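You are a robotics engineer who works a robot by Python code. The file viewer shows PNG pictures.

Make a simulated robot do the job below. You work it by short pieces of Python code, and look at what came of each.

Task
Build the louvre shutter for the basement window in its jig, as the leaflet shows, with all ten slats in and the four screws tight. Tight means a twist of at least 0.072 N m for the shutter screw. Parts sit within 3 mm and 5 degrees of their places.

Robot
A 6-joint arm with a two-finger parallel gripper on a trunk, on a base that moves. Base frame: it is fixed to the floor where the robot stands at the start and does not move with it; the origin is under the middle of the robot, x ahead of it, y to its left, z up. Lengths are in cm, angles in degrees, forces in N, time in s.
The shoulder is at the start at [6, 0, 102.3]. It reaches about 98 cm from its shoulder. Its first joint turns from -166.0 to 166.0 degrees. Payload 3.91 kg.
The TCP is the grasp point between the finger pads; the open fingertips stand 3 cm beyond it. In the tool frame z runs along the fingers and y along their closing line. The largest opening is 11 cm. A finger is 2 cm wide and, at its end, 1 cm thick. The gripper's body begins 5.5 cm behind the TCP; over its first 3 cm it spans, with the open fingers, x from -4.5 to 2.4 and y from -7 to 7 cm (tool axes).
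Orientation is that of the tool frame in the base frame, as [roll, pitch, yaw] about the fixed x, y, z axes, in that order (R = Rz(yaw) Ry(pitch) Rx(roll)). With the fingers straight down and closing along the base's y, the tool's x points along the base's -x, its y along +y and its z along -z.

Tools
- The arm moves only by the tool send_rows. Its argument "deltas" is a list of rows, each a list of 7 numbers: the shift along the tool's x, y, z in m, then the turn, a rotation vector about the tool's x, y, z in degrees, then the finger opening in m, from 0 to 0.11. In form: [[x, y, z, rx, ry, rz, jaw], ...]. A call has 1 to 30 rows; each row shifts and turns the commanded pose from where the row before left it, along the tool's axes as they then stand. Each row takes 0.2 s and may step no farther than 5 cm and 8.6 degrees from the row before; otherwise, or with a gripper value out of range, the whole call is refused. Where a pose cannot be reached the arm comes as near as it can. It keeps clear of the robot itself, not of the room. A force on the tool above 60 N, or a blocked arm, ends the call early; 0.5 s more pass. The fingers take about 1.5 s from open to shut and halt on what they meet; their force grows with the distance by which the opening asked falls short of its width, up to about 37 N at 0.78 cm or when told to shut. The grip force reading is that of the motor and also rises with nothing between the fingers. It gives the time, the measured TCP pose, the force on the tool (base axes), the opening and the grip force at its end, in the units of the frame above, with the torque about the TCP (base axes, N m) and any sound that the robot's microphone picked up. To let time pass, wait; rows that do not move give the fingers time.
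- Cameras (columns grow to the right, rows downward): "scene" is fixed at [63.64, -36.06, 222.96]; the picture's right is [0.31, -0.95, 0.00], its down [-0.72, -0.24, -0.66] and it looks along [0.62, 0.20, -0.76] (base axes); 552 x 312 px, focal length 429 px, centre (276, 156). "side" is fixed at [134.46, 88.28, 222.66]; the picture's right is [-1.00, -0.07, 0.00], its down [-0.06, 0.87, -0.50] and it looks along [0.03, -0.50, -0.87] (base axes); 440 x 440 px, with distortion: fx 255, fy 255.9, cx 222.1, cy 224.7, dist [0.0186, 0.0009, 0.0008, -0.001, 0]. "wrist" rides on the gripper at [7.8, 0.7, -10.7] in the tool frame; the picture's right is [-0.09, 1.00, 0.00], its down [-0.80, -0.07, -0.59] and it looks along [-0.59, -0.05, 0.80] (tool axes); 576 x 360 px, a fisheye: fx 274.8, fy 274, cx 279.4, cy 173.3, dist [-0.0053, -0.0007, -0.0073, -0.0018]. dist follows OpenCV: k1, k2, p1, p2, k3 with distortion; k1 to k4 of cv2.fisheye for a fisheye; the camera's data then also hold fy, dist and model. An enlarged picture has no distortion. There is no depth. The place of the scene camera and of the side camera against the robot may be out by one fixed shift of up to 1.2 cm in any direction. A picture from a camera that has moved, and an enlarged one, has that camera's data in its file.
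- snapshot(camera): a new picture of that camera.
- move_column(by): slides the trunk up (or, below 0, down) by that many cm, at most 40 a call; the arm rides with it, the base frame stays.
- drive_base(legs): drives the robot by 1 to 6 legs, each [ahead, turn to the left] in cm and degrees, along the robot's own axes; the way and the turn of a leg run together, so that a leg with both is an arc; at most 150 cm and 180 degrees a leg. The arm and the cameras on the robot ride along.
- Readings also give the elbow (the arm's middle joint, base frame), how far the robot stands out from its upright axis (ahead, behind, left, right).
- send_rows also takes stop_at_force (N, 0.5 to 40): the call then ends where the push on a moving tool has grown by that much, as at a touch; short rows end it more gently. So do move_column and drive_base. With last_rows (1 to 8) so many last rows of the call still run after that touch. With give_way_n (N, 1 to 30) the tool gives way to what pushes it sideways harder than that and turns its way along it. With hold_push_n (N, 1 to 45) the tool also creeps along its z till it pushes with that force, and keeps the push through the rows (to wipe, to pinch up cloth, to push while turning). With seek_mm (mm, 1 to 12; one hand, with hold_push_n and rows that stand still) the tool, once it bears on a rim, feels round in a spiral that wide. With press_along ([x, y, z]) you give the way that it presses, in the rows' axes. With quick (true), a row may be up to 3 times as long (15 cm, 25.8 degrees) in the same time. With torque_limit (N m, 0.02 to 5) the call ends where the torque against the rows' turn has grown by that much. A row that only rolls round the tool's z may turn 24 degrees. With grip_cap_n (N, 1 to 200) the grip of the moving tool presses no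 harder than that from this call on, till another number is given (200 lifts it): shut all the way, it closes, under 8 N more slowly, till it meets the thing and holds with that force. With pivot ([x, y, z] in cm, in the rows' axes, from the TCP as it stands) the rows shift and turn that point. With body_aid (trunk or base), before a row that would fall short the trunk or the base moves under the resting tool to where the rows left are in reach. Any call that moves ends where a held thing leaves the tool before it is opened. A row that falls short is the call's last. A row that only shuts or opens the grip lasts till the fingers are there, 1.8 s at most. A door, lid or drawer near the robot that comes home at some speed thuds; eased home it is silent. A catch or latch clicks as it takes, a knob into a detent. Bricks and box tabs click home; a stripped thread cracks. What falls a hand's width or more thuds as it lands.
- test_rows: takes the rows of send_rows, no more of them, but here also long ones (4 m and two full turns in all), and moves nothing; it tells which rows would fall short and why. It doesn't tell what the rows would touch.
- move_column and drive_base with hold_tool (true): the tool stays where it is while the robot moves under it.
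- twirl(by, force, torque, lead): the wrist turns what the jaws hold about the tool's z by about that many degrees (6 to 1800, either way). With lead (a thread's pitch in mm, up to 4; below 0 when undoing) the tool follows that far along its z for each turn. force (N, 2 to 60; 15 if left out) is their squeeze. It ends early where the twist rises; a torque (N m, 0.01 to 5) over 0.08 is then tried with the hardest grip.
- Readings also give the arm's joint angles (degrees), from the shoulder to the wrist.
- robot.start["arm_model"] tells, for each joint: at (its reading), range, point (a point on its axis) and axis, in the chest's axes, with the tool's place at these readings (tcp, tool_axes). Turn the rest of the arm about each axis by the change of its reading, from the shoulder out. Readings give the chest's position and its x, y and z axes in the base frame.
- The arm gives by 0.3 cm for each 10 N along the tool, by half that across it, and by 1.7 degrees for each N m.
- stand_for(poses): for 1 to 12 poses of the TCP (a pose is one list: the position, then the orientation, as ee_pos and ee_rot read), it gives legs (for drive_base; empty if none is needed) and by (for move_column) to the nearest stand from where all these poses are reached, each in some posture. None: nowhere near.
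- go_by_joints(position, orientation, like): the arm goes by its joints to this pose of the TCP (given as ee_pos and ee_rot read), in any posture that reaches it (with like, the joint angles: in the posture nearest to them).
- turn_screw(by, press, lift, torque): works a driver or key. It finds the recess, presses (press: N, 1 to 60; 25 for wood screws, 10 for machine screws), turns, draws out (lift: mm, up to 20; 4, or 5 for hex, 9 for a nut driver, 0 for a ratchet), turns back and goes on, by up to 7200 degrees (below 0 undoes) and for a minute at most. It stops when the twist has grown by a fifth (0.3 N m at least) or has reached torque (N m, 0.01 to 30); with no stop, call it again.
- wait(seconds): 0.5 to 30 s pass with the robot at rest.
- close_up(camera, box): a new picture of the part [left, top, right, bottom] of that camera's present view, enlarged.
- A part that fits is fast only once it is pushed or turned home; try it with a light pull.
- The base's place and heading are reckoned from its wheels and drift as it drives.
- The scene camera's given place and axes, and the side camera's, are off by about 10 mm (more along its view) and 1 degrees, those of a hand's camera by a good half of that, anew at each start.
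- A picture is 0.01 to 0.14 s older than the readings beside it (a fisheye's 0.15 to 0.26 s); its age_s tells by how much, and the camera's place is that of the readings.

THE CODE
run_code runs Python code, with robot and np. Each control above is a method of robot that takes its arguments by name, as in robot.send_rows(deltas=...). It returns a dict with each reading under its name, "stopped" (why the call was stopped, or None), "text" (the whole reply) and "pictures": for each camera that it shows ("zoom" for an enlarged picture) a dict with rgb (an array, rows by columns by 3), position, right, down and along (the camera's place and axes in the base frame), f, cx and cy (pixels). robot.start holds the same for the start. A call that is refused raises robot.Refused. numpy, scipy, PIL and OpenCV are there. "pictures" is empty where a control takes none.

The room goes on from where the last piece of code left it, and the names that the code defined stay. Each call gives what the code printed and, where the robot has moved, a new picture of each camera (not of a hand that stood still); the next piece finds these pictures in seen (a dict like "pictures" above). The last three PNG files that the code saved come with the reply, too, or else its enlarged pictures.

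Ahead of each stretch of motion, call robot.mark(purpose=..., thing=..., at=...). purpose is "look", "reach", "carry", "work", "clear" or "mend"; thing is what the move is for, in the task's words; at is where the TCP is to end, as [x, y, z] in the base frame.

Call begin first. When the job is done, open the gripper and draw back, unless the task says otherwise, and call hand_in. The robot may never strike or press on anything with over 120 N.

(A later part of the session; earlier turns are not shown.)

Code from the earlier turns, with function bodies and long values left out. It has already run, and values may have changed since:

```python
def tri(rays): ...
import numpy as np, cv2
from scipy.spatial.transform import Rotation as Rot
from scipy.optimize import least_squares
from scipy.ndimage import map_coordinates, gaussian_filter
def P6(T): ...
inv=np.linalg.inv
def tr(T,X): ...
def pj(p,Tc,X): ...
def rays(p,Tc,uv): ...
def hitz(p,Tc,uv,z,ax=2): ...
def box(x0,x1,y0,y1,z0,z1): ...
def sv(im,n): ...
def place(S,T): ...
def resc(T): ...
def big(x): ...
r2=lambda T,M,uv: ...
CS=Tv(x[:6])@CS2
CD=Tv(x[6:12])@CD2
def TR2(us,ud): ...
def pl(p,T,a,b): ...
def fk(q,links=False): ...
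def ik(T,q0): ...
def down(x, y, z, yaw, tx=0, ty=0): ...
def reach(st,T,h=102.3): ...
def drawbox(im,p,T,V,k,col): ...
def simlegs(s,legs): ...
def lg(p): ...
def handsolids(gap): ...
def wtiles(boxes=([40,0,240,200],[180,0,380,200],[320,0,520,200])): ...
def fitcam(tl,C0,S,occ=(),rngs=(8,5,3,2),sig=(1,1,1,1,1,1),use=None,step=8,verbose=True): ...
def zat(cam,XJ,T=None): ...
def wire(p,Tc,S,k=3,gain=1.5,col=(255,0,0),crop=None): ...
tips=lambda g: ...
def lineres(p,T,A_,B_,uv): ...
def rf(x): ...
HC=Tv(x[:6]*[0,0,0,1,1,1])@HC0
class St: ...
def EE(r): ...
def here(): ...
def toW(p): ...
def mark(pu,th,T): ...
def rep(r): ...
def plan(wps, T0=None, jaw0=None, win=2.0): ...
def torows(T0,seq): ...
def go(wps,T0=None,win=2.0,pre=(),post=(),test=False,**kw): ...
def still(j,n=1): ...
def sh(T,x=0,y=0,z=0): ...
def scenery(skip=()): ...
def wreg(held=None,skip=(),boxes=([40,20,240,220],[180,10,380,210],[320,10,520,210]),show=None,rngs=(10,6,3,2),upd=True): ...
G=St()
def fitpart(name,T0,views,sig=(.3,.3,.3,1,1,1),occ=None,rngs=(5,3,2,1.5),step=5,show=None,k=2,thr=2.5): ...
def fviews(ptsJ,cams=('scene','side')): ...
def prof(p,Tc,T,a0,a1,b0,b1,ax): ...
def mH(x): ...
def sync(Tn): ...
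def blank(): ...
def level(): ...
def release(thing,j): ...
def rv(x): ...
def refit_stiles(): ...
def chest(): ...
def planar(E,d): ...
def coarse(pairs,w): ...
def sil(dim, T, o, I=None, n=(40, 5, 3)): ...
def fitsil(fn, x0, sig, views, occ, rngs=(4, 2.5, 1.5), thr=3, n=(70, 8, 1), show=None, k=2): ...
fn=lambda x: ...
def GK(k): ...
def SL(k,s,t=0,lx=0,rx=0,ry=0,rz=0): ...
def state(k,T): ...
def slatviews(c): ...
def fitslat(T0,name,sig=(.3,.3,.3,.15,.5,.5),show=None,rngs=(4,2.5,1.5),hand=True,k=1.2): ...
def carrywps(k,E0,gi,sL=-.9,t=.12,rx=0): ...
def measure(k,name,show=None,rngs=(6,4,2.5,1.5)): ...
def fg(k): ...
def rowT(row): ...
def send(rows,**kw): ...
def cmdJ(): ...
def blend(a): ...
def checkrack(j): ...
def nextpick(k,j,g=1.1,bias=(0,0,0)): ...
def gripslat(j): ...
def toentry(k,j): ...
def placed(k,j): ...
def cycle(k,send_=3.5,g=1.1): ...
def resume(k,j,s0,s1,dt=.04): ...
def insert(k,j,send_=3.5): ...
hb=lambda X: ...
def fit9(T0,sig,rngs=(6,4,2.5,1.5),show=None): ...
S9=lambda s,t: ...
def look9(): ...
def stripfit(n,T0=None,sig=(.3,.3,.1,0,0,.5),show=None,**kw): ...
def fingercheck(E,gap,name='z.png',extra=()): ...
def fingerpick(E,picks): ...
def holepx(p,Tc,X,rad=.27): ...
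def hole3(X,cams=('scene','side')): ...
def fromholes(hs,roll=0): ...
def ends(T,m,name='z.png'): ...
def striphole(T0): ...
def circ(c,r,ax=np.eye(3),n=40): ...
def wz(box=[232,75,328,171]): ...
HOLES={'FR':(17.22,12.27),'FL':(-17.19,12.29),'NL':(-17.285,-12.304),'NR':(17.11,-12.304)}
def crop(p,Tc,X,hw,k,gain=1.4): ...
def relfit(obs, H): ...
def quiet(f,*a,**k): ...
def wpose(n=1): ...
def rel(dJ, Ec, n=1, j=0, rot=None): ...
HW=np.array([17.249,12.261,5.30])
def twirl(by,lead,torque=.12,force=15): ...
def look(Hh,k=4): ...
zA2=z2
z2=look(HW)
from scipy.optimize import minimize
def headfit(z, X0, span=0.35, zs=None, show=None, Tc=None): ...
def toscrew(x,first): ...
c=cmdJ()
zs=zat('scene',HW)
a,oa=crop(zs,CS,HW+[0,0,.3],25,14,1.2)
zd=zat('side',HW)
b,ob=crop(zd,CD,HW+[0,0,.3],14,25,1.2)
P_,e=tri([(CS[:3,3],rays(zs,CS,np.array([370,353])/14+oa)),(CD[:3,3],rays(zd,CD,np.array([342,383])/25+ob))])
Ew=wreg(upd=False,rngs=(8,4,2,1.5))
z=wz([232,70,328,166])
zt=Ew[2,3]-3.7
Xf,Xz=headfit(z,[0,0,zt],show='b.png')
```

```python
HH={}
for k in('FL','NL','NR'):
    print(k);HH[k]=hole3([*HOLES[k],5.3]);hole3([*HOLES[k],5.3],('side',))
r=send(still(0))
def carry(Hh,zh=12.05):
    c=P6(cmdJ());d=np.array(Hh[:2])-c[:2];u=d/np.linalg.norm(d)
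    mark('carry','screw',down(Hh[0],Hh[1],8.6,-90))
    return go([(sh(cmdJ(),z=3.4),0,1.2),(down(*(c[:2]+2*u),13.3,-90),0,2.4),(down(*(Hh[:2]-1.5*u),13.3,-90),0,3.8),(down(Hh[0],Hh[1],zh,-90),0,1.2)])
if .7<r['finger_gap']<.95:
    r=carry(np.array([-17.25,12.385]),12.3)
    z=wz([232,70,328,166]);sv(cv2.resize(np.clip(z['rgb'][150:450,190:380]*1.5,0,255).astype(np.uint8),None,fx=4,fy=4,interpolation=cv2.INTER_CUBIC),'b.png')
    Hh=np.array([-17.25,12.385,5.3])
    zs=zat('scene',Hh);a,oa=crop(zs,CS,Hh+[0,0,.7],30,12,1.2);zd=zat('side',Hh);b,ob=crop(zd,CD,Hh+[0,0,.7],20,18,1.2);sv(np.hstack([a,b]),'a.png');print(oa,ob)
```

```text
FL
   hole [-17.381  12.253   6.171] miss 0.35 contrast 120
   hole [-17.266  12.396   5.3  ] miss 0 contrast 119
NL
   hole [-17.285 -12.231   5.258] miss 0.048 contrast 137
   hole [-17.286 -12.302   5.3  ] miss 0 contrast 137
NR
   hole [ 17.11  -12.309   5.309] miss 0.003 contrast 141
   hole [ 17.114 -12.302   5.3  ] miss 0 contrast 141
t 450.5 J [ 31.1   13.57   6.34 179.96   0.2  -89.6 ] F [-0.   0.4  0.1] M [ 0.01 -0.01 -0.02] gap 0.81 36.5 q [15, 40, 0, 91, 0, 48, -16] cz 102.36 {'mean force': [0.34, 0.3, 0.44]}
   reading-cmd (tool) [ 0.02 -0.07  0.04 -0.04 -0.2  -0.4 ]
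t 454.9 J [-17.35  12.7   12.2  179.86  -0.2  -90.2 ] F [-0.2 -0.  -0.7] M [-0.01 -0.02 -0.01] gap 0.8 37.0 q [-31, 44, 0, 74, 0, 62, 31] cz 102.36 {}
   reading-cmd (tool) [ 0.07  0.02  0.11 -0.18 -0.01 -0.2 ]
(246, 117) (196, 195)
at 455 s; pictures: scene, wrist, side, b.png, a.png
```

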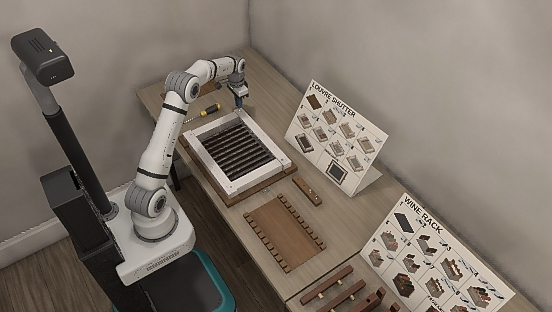

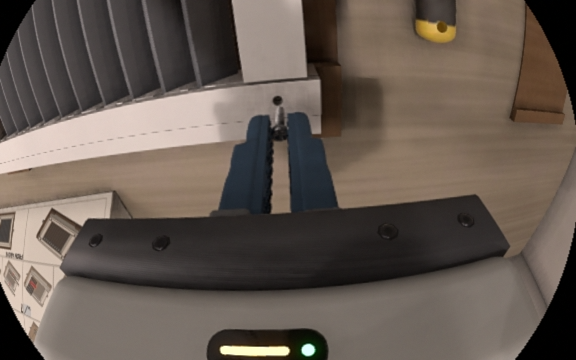

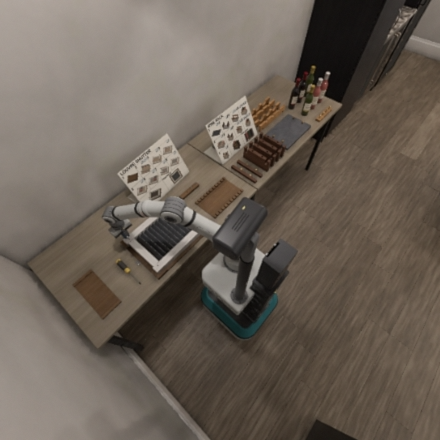

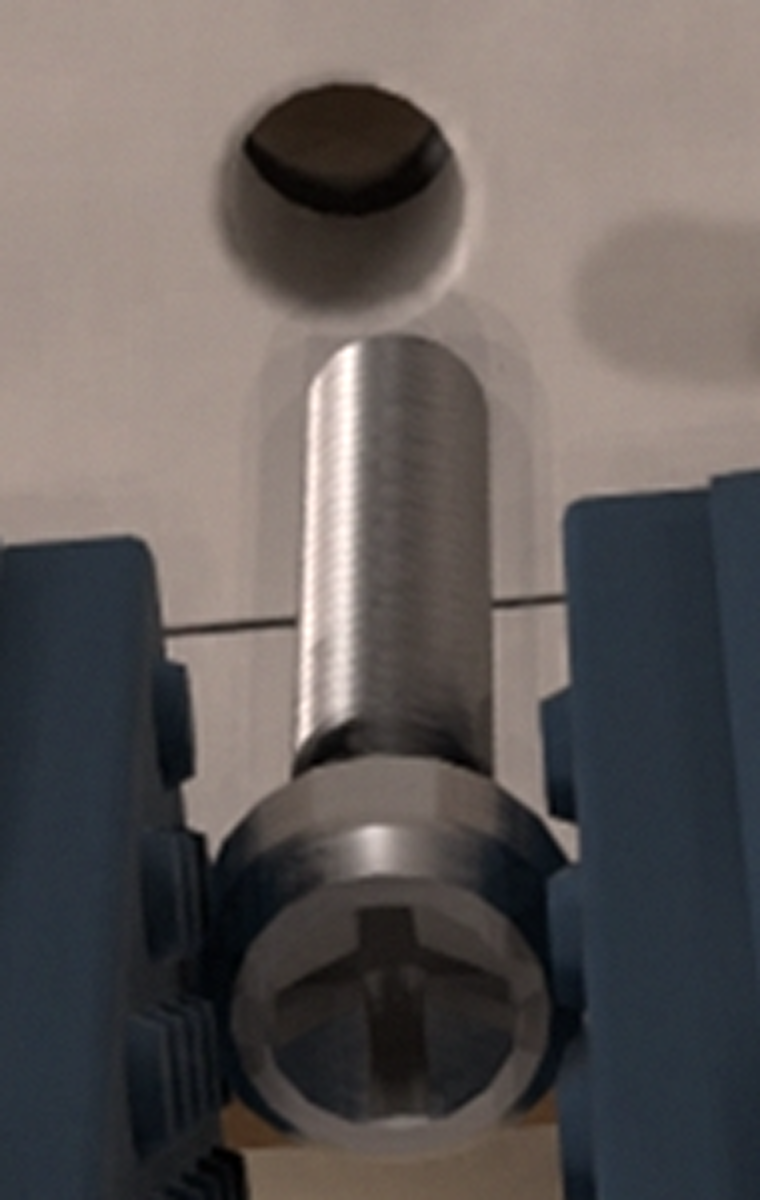

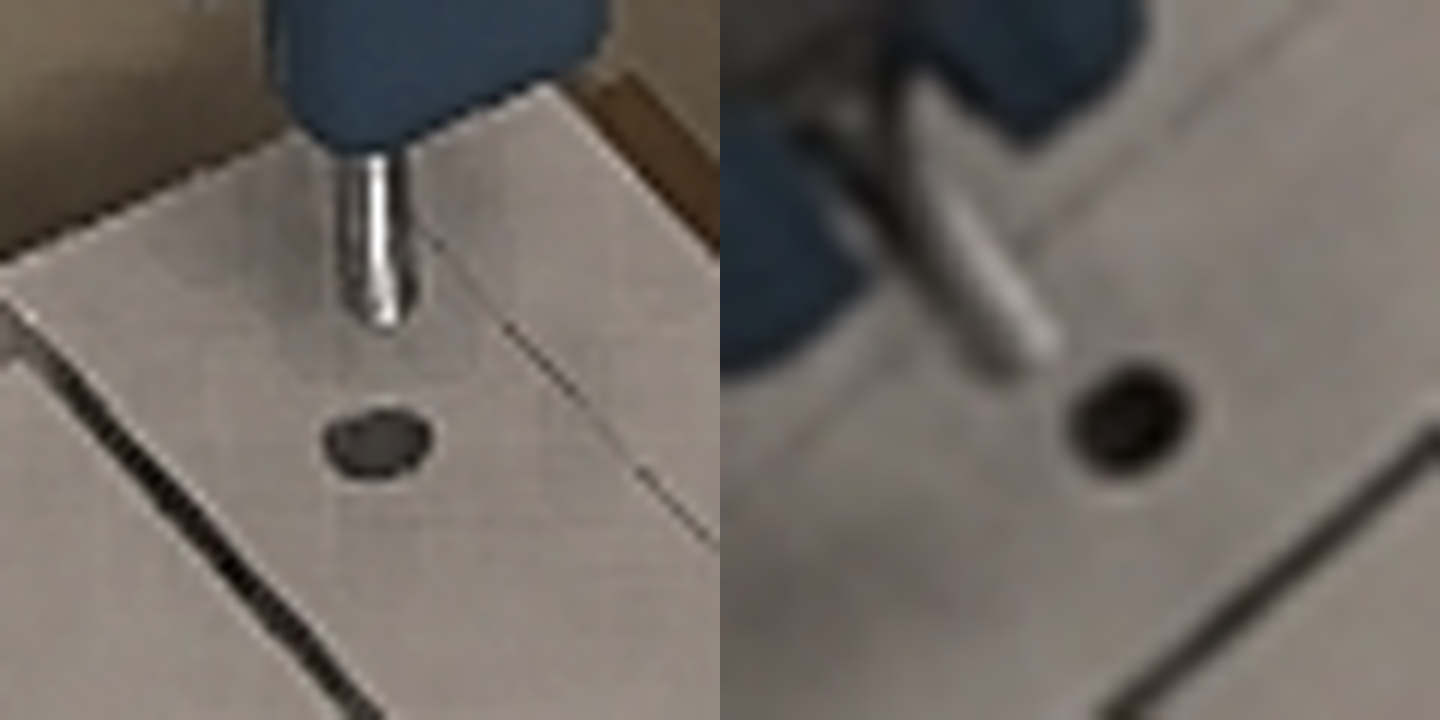

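```python
views=[(zat('scene',X),CS) for X in ([-15,8,4],[-15,-6,4])]+[(zat('side',X),CD) for X in ([-14,4,4],)]
T1=fitpart('r1',G.parts['r1'][1],views,sig=(.3,.3,.1,.3,.3,.5),rngs=(3,2,1.5,1.2))
G.parts['r1']=(G.parts['r1'][0],T1);print('rail holes',tr(T1,[[12.3,0,3.09],[-12.3,0,3.09]]).round(3))
Hh=hole3([-17.26,12.39,5.3])
Ec=wreg(upd=False,rngs=(10,6,3,2,1.5));Cw=G.C
obs=[(z,Cw,np.array([275.75,200.4]),(289.6,254),.7),(zs,CS,np.array([378,444])/12+oa,np.array([379,306])/12+oa,2),(zd,CD,np.array([410,420])/18+ob,np.array([292,345])/18+ob,.7)]
d,f=relfit(obs,Hh);print(d,f)
HW=hitz(z,Cw,np.array([275.75,200.4]),5.30);print('hole by wrist',HW.round(3),'in tool',tr(inv(Ec),HW).round(3),'tip in tool',tr(inv(Ec),HW+d).round(3))
print('head',hitz(z,HC,np.array([287.75,403.75]),2.48).round(3),'tip',hitz(z,HC,np.array([289.6,254]),5.85).round(3));blank()
```

```text
(samples, inliers, med): [(116, 115, 0.06), (116, 115, 0.05), (114, 114, 0.08)]
  part r1 d [ 0.013 -0.013 -0.008 -0.15   0.029  0.126] sd [0.012 0.006 0.006 0.082 0.051 0.038] -> [-17.222   0.005   1.367  -0.15    0.084  90.012]
rail holes [[-17.232  12.309   4.439]
 [-17.227 -12.291   4.475]]
   hole [-17.265  12.4     5.285] miss 0.009 contrast 86
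  (samples, inliers, med): [(1025, 664, 0.29), (455, 262, 0.51), (84, 68, 0.18)]
  wreg shift [-0.008 -0.175 -0.037] turn [ 0.62 -0.1   0.04] sd [0.003 0.008 0.006 0.028 0.01  0.007] -> [-17.36  12.52  12.16 179.96   0.42 -90.16]
[-0.137  0.207  1.018] [ 0.088 -0.44   0.861 -0.644  0.528 -0.597]
hole by wrist [-17.239  12.378   5.3  ] in tool [ 0.195 -0.127  6.857] tip in tool [-0.019  0.012  5.841]
head [-0.03  -0.007  2.48 ] tip [-0.03   0.011  5.85 ]
at 455 s; pictures: z.png
```

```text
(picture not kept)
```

```python
G.tip=np.array([-.025,.011,5.845])
def nearlook(Hh):
    global z,zs,zd,oa,ob
    z=wz([232,70,328,166]);sv(cv2.resize(np.clip(z['rgb'][150:450,190:380]*1.6,0,255).astype(np.uint8),None,fx=4,fy=4,interpolation=cv2.INTER_CUBIC),'b.png')
    zs=zat('scene',Hh);a,oa=crop(zs,CS,Hh+[0,0,.7],30,12,1.3);zd=zat('side',Hh);b,ob=crop(zd,CD,Hh+[0,0,.7],20,18,1.3);sv(np.hstack([a,b]),'a.png')
r=send(rel([.15,-.24,-.7],Ec,2),stop_at_force=4)
Ec=wpose();print(P6(Ec).round(3),(tr(Ec,G.tip)-HW).round(3))
nearlook(Hh)
```

```text
t 455.7 J [-17.18  12.45  11.44 179.86  -0.2  -90.2 ] F [ 0.4  0.  -0.8] M [-0.02 -0.01  0.05] gap 0.8 36.6 q [-31, 44, 0, 76, 0, 61, 30] cz 102.36 {}
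   reading-cmd (tool) [ 0.07 -0.    0.17 -0.18 -0.01 -0.2 ]
[ -17.293   12.42    11.414 -179.77    -0.076  -90.316] [-0.042  0.059  0.269]
at 456 s; pictures: scene, wrist, side, b.png, a.png
```

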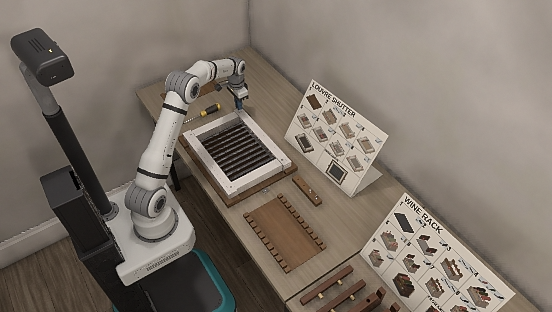

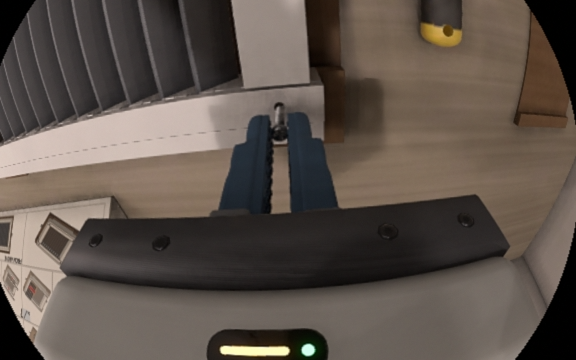

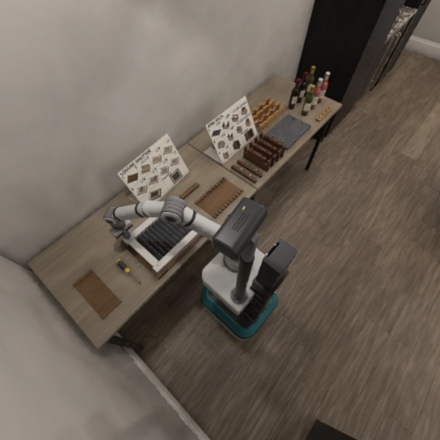

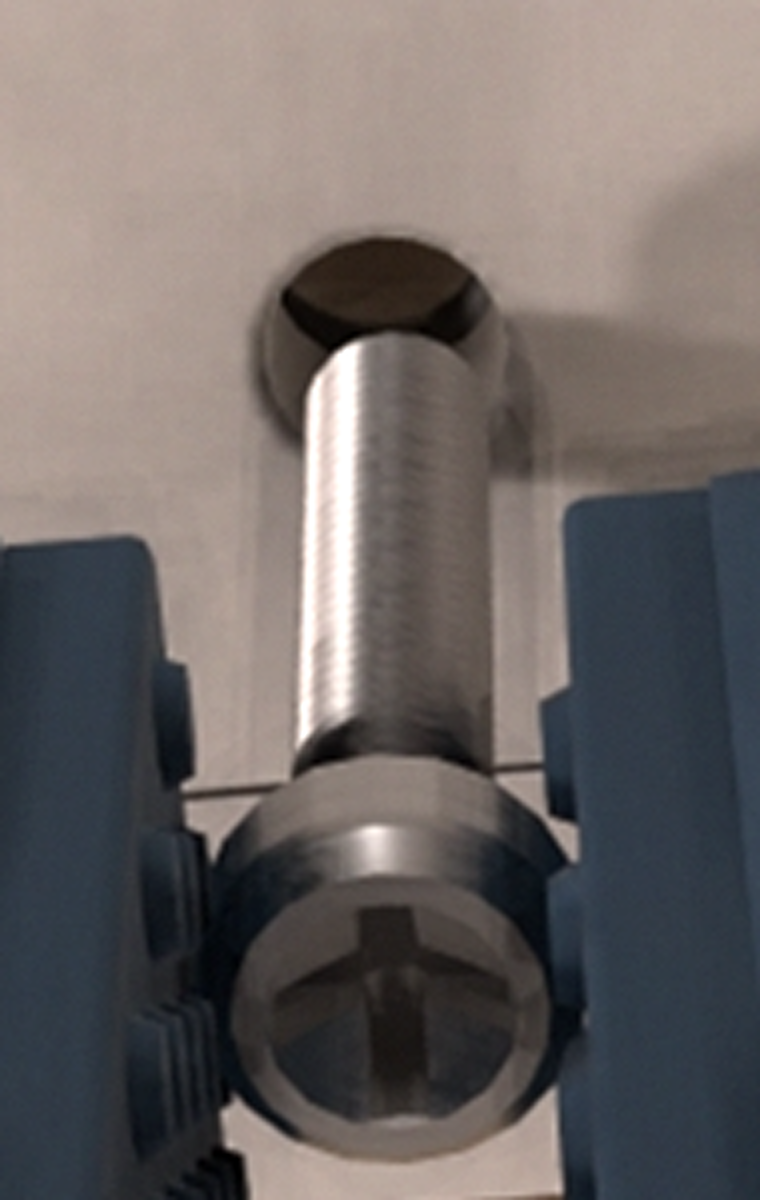

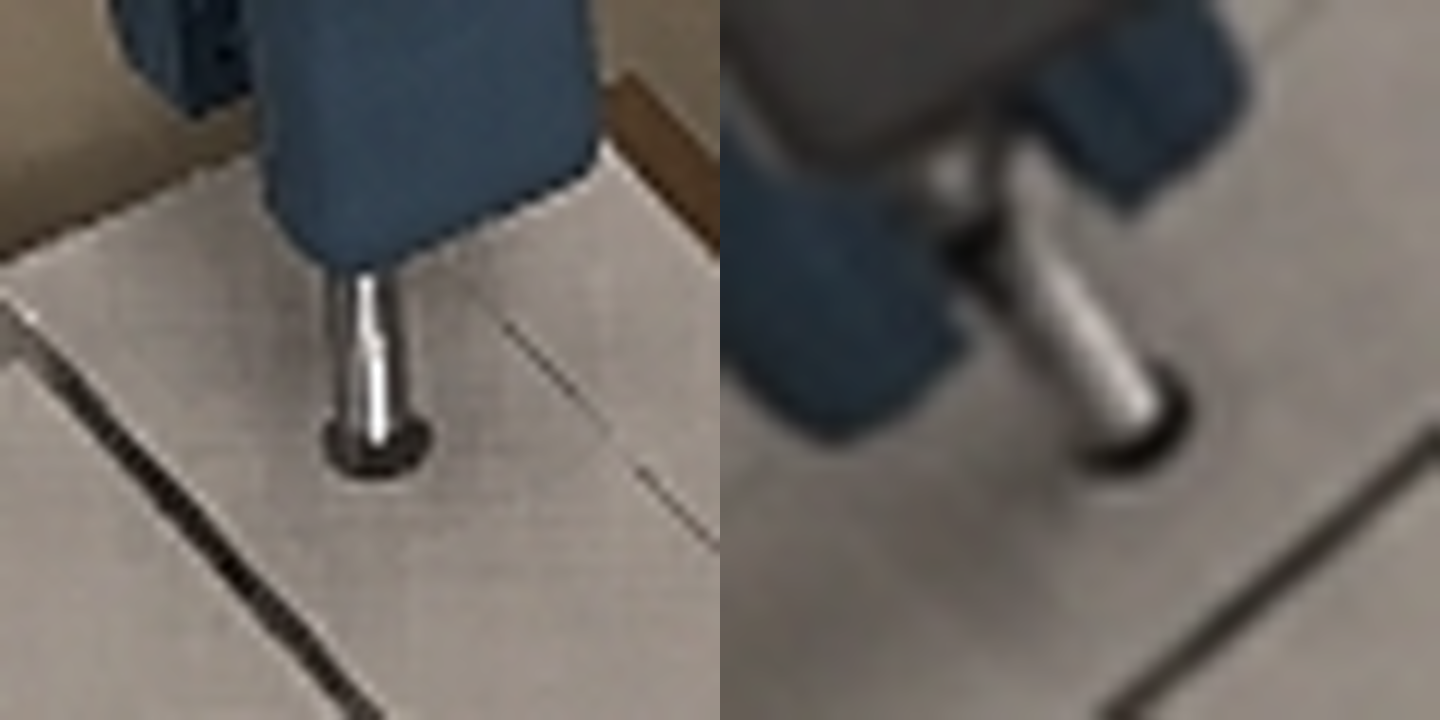

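```python
obs=[(z,G.C,np.array([286.25,238.75]),(289.6,254),.7),(zs,CS,np.array([378,444])/12+oa,np.array([373,425])/12+oa,2)]
d,f=relfit(obs,Hh);print(d,f)
cor=np.clip(np.array([.025,-.04])-d[:2],-.1,.1)*.8;print(cor)
rows=rel([cor[0],cor[1],-.15],Ec,1)+rel([0,-.01,-1.05],Ec,5)+rel([0,0,-1.1],Ec,4)+rel([0,0,-.7],Ec,7)
r=send(rows,stop_at_force=4)
Ec=wpose();print(P6(Ec).round(3),(tr(Ec,G.tip)-HW).round(3))
z2=look(Hh)
```

```text
[-0.029  0.087  0.18 ] [-0.022 -1.038  2.07  -1.588]
[ 0.043 -0.08 ]
t 459.8 J [-17.07  12.44   8.81 179.86  -0.2  -90.2 ] F [1.2 0.1 0.6] M [-0.   -0.06 -0.02] gap 0.8 37.0 q [-31, 46, 0, 77, 0, 58, 31] cz 102.36 {'stopped': "stopped in row 17: the force on the tool changed by as much as was asked; the commanded pose now lies on the row's line, as far along as the tool got"}
   reading-cmd (tool) [ 0.  0. -0. -0.  0.  0.]
[-17.166  12.244   8.72  179.971   0.3   -90.25 ] [ 0.059 -0.079 -2.424]
at 460 s; pictures: scene, wrist, side, b.png, a.png
```

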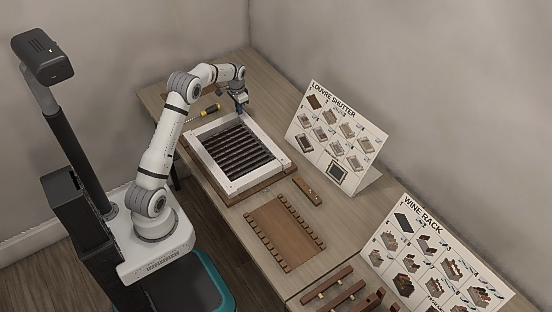

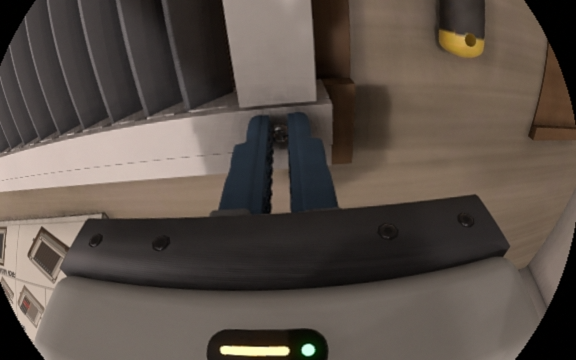

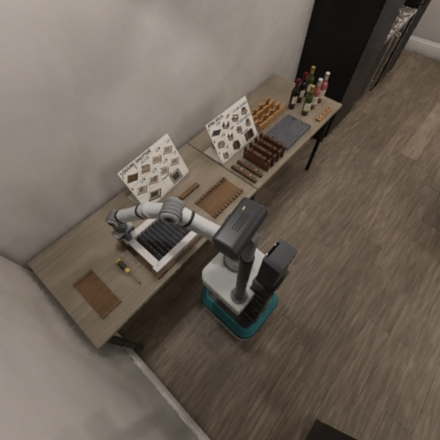

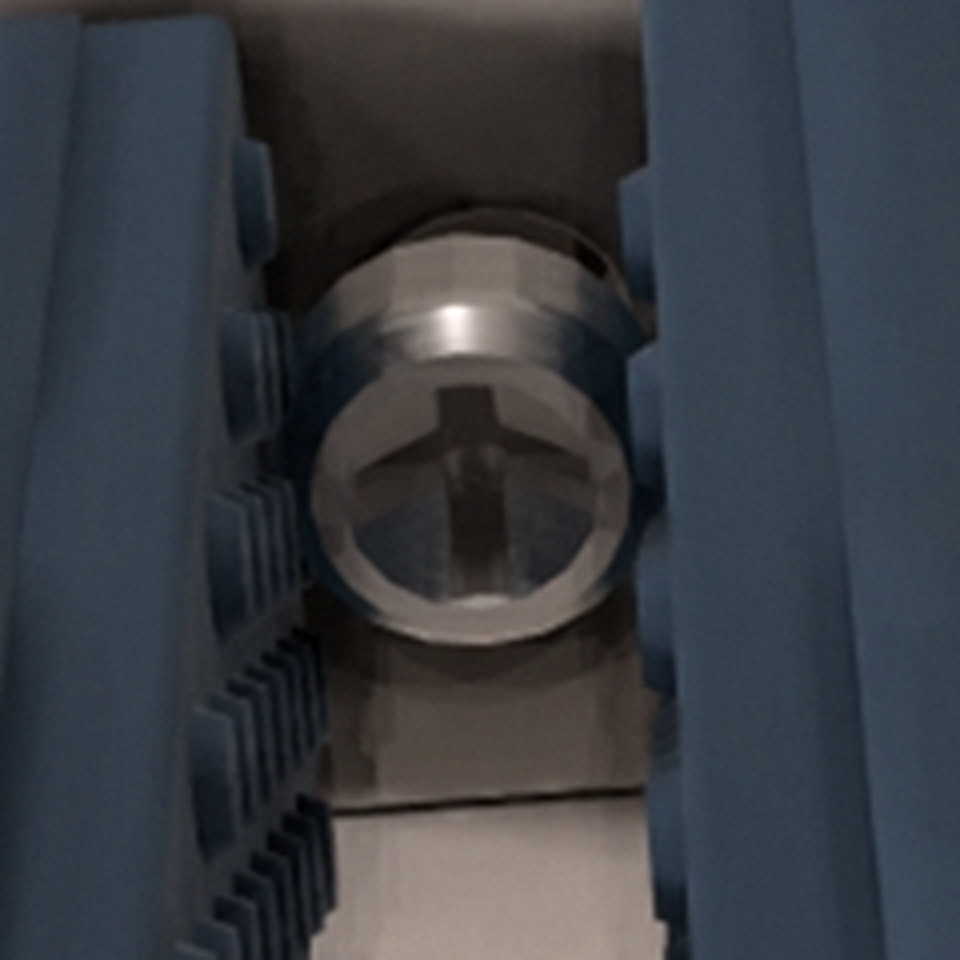

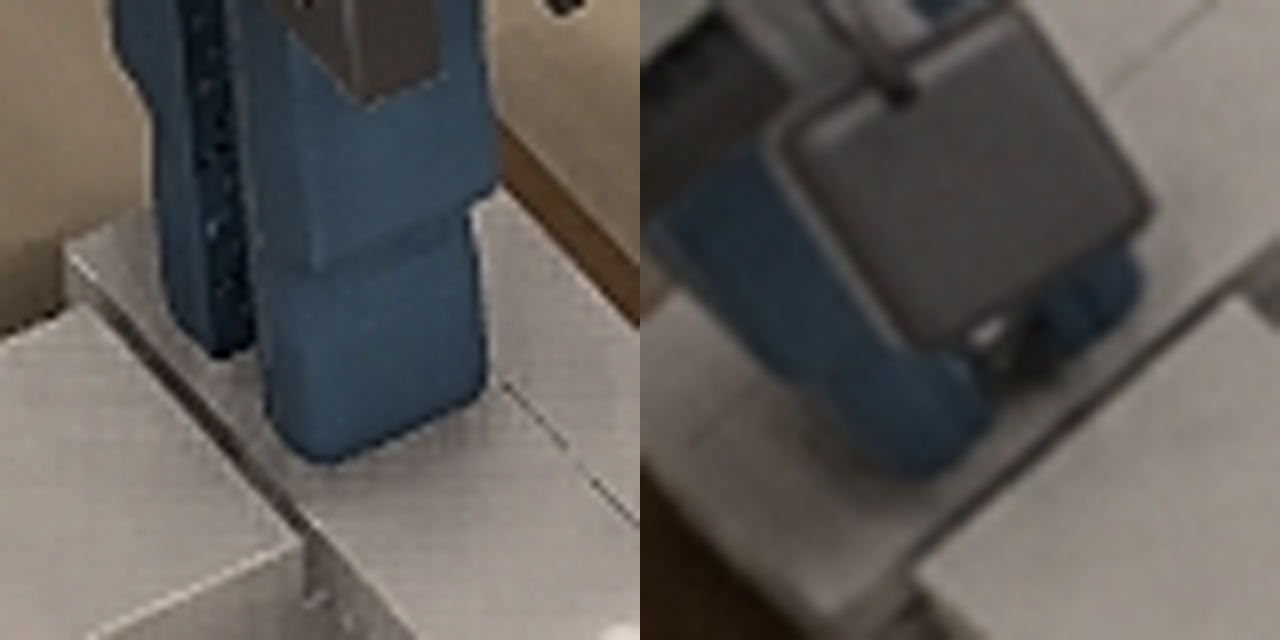

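```python
mark('work','screw',sh(here(),z=-.3))
r=twirl(840,.55)
Ec=wpose();print(P6(Ec).round(3))
z2=look(Hh);headfit(z2,[0,0,2.55])
```

```text
t: 515.1
ee_pos: [198.42, 26.11, 90.4]
ee_rot: [-179.8, -0.4, -172.7]
contact_force: [0.0, 0.1, 0.4]
mean force: [-0.37, -0.24, 0.49]
wrist_torque: [0.03, -0.03, -0.05]
finger_gap: 1.57
finger_force: 0.0
joint angles: [-31.1, 45.7, 0.0, 76.8, -0.5, 57.9, -11.8]
elbow: [165.38, 29.2, 127.89]
trunk travel left (down, up): [-44.8, 16.2]
robot x, y, heading: [129.31, 34.97, -35.9]
stands out: [66.9, 26.0, 39.0, 26.3]
chest position: [129.24, 34.99, 102.36]
chest axes: [[0.8096, -0.587, -0.0002], [0.587, 0.8096, 0.0], [0.0002, -0.0001, 1.0]]
fingers rolled: 840.0
strokes: 8
J [-17.22  12.3    8.75 179.9   -0.52 -47.49]
[ -17.146   12.276    8.549 -179.824   -0.541  -47.632]
   head (tool): by size [0.159 0.031 2.103]  at given z [-0.083  0.009  2.55 ] score 1.26
at 515 s; pictures: scene, wrist, side, b.png, a.png
```

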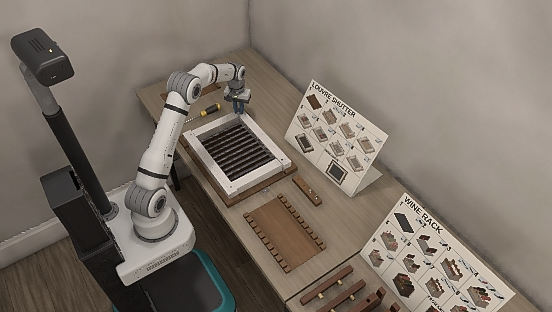

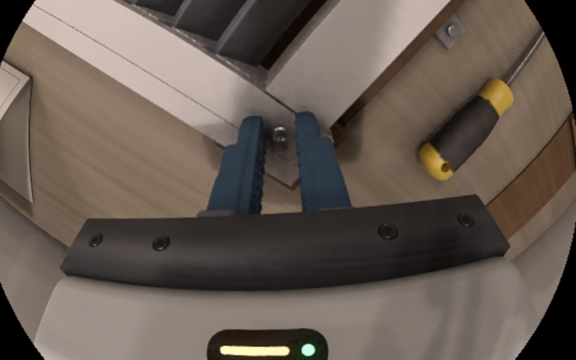

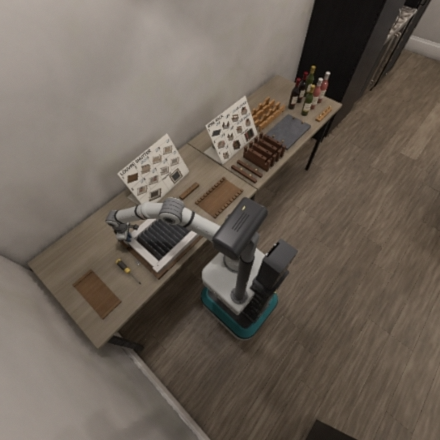

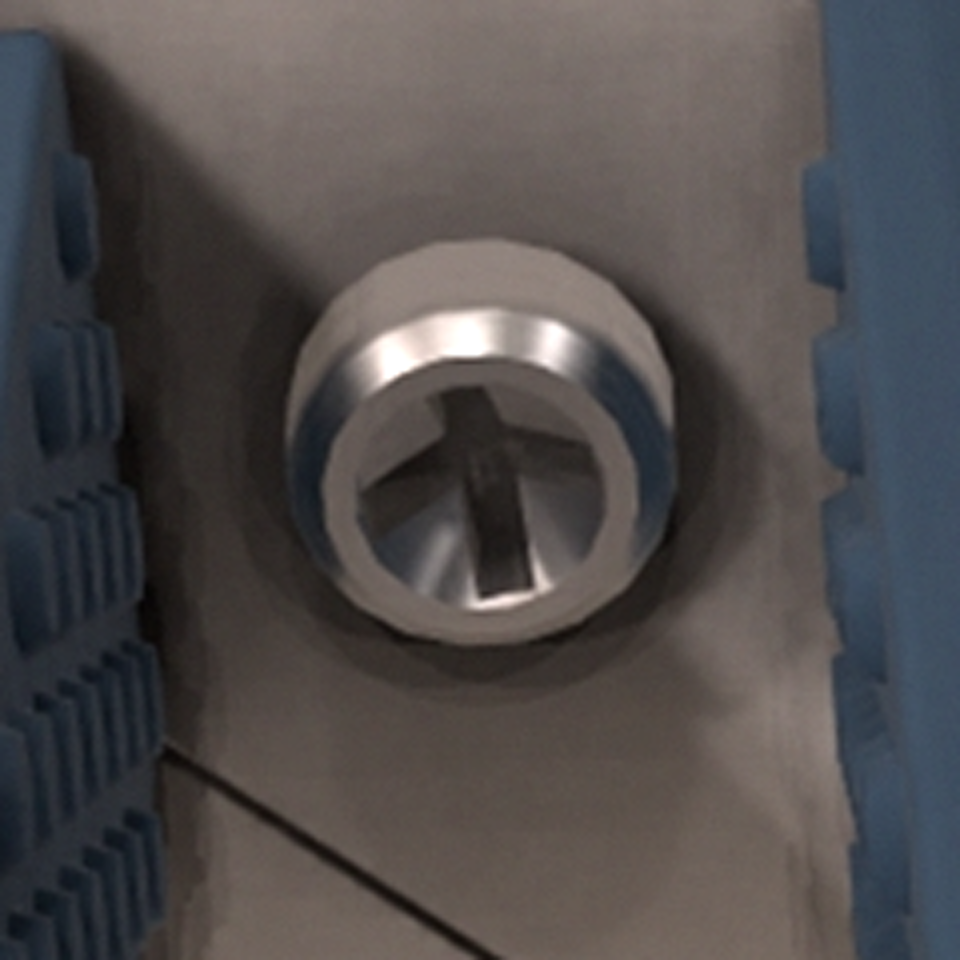

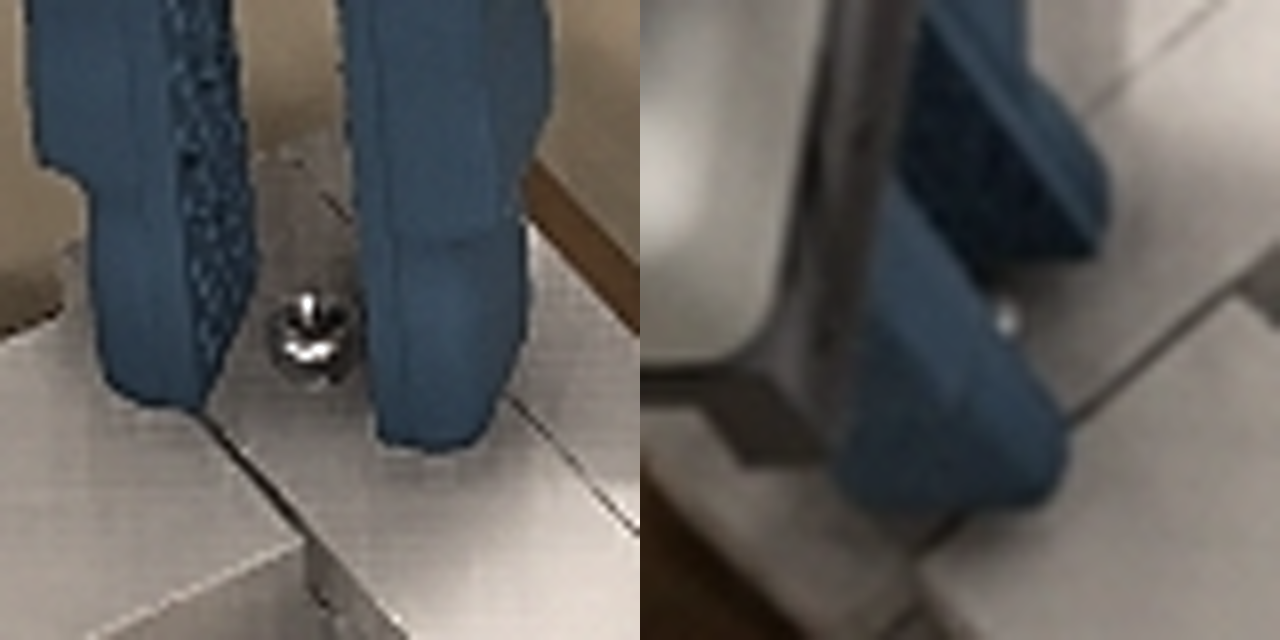

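```python
def headz(Hh,px):
    zs=zat('scene',Hh);a,oa=crop(zs,CS,Hh+[0,0,.5],40,8);uv=np.array(px)/8+oa;d=rays(zs,CS,uv);o=CS[:3,3]
    t=(np.array(Hh[:2])-o[:2])@d[:2]/(d[:2]@d[:2]);X=o+t*d;print('head centre',X.round(3),'gap',round(X[2]-5.473,2))
headz(Hh,(312,338))
r=twirl(840,.45)
Ec=wpose();print(P6(Ec).round(3))
z2=look(Hh);headfit(z2,[0,0,2.6])
```

```text
head centre [-17.31   12.314   5.579] gap 0.11
t: 566.8
ee_pos: [198.34, 26.0, 90.49]
ee_rot: [-179.4, 0.9, 64.7]
contact_force: [0.5, 0.6, -0.3]
mean force: [-0.32, 0.17, -0.43]
wrist_torque: [0.01, 0.01, 0.0]
finger_gap: 1.5
finger_force: 0.0
joint angles: [-31.2, 45.9, 0.0, 76.1, -0.7, 58.8, 110.9]
elbow: [165.38, 28.95, 127.55]
trunk travel left (down, up): [-44.8, 16.2]
robot x, y, heading: [129.31, 34.97, -35.9]
stands out: [67.3, 26.0, 43.6, 26.3]
chest position: [129.24, 35.0, 102.36]
chest axes: [[0.8096, -0.587, -0.0002], [0.587, 0.8096, -0.0001], [0.0002, -0.0001, 1.0]]
fingers rolled: 840.0
strokes: 7
J [ -17.08   12.3     8.84 -179.13    0.71 -170.09]
[ -16.886   12.499    8.599 -178.449   -0.579 -170.231]
   head (tool): by size [ 0.202 -0.019  2.529]  at given z [ 0.165 -0.022  2.6  ] score 1.55
at 567 s; pictures: scene, wrist, side, b.png, a.png
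```

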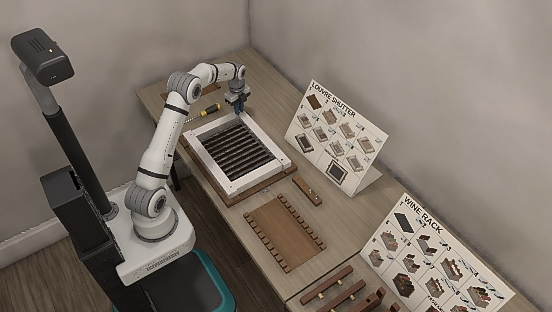

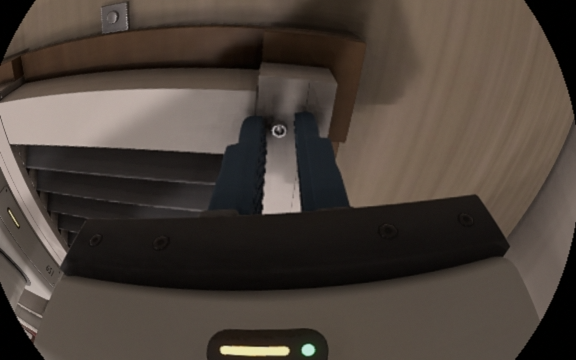

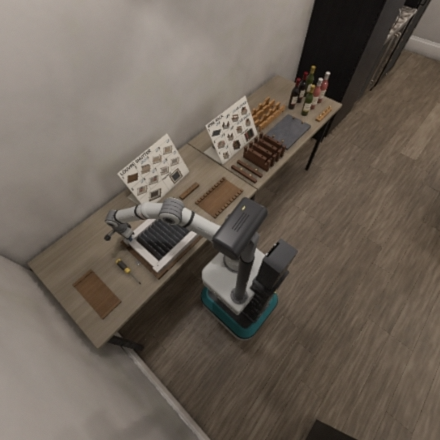

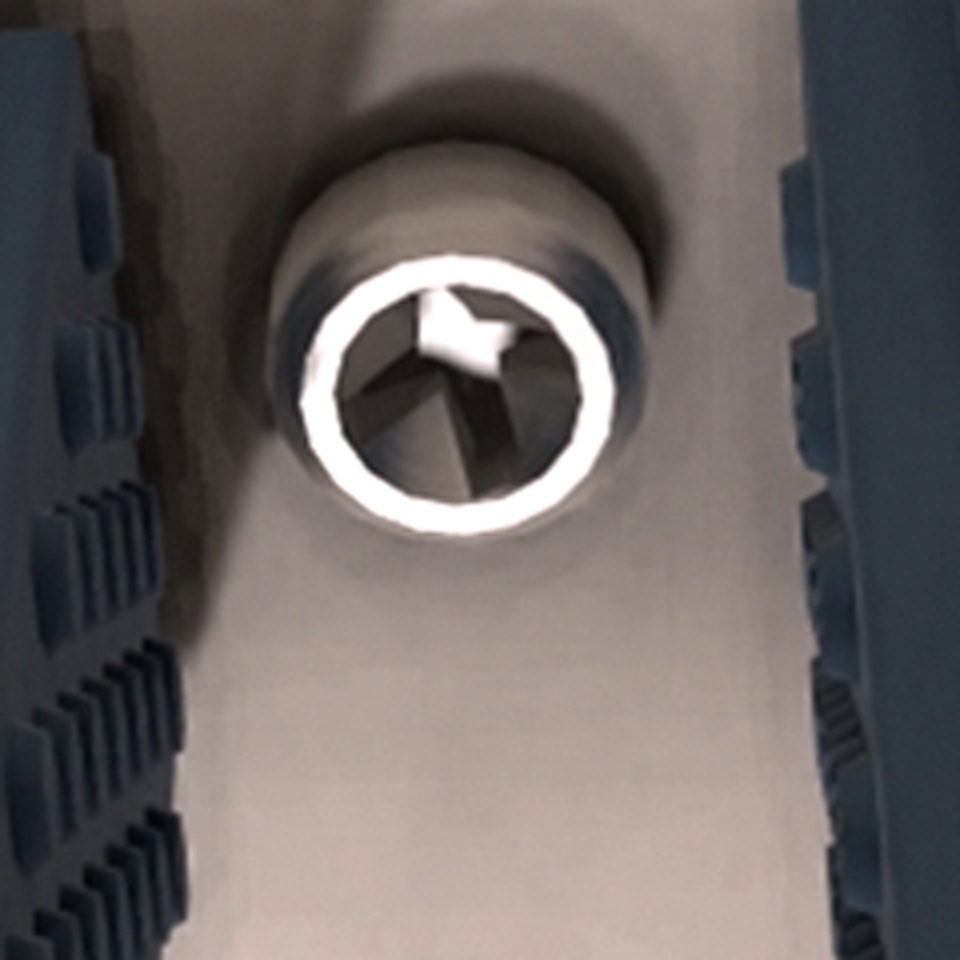

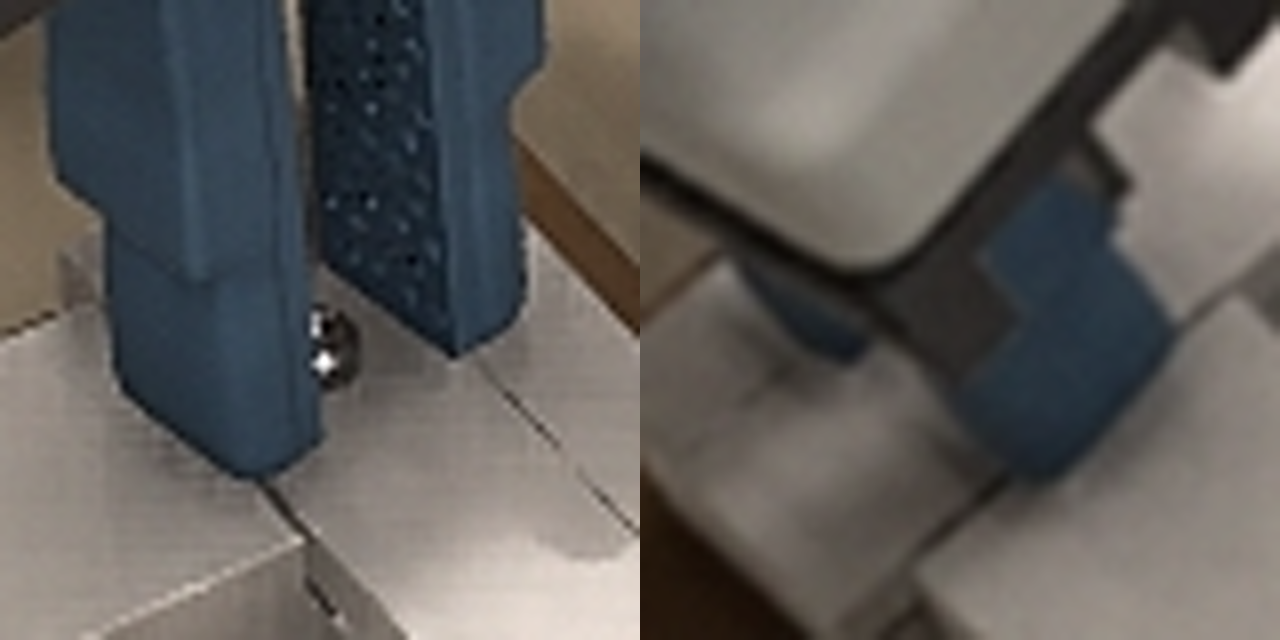

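```python
headz(Hh,(315,347))
zs=zat('scene',Hh);a,oa=crop(zs,CS,Hh+[0,0,.5],40,8)
E=here();hp=pj(z2,HC,np.array([.165,-.022,2.6]))
def handfit(E,corners,head,hp,zw):
    def res(t):
        T=sh(E,*t);r_=[(pj(zs,CS,tr(T,X))-(np.array(uv)/8+oa))*2 for X,uv in corners]
        return np.concatenate(r_+[(pj(zw,T@HC,head)-hp)*.5])
    s=least_squares(res,[0,0,0]);T=sh(E,*s.x);print('shift',s.x.round(3),'res',s.fun.round(2),'head in tool',tr(inv(T),head).round(3),'tips z',tr(T,[0,0,3]).round(3));return T
g=G.r['finger_gap']/2+.14
for hx in ([-17.22,12.385,5.66],[-17.26,12.36,5.66]):
    T=handfit(E,[([-.95,g,3],(455,357)),([-.95,-g,3],(325,437))],np.array(hx),hp,z2)
sv(wire(zs,CS,place([box(-.95,.95,g,g+.9,0,3),box(-.95,.95,-g-.9,-g,0,3)],T),12,1.4,crop=(oa[0],oa[1],oa[0]+80,oa[1]+80)),'a.png')
```

```text
head centre [-17.301  12.333   5.459] gap -0.01
shift [-0.153  0.145 -0.338] res [ 2.14 -1.33 -0.58  0.78  0.72  0.34] head in tool [ 0.032 -0.021  2.839] tips z [-17.19   12.409   5.499]
shift [-0.177  0.132 -0.36 ] res [ 1.54 -1.12 -1.17  0.99  0.17  0.09] head in tool [ 0.05  -0.03   2.817] tips z [-17.213  12.396   5.477]
at 567 s; pictures: a.png
```

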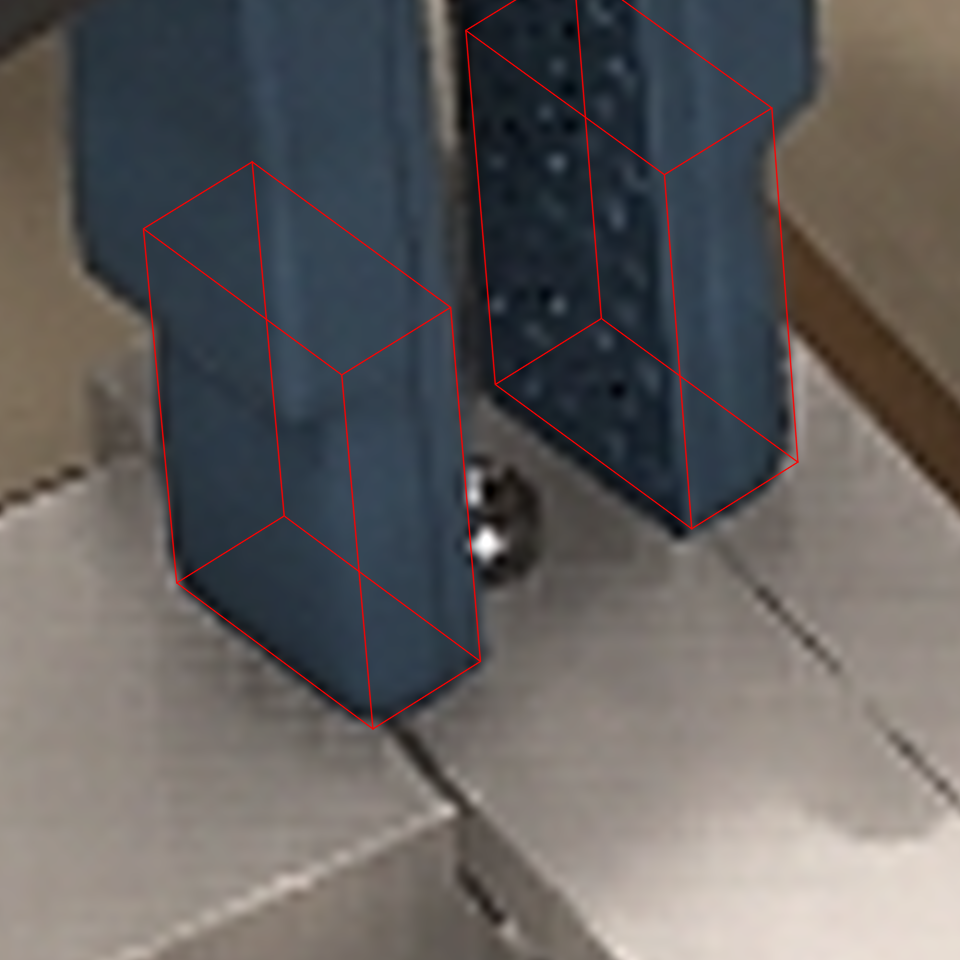

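```python
def settle(dz,dx=0,dy=0,f=1.0):
    E=here();tip=tr(E,[0,0,3]);yaw=P6(E)[5];T=down(0,0,0,yaw)
    T[:3,:3]=(Rot.from_matrix(E[:3,:3])*Rot.from_rotvec(f*(Rot.from_matrix(E[:3,:3]).inv()*Rot.from_matrix(T[:3,:3])).as_rotvec())).as_matrix()
    T[:3,3]=tip+[dx,dy,dz]-T[:3,:3]@[0,0,3]
    return send(torows(E,[(T,G.jaw)]),stop_at_force=5)
r=settle(-.13)
z2=look(Hh);headfit(z2,[0,0,2.7])
```

```text
t 567.3 J [ -16.89   12.07    8.73  179.77    0.11 -170.  ] F [-0.2  0.7  2.2] M [-0.04  0.01  0.04] gap 1.51 0.2 q [-31, 45, 0, 78, 0, 57, 111] cz 102.36 {}
   reading-cmd (tool) [-0.11 -0.22 -0.02 -0.23 -0.11 -0.1 ]
   head (tool): by size [0.261 0.031 2.451]  at given z [0.132 0.019 2.7  ] score 1.55
at 567 s; pictures: scene, wrist, side, b.png, a.png
```

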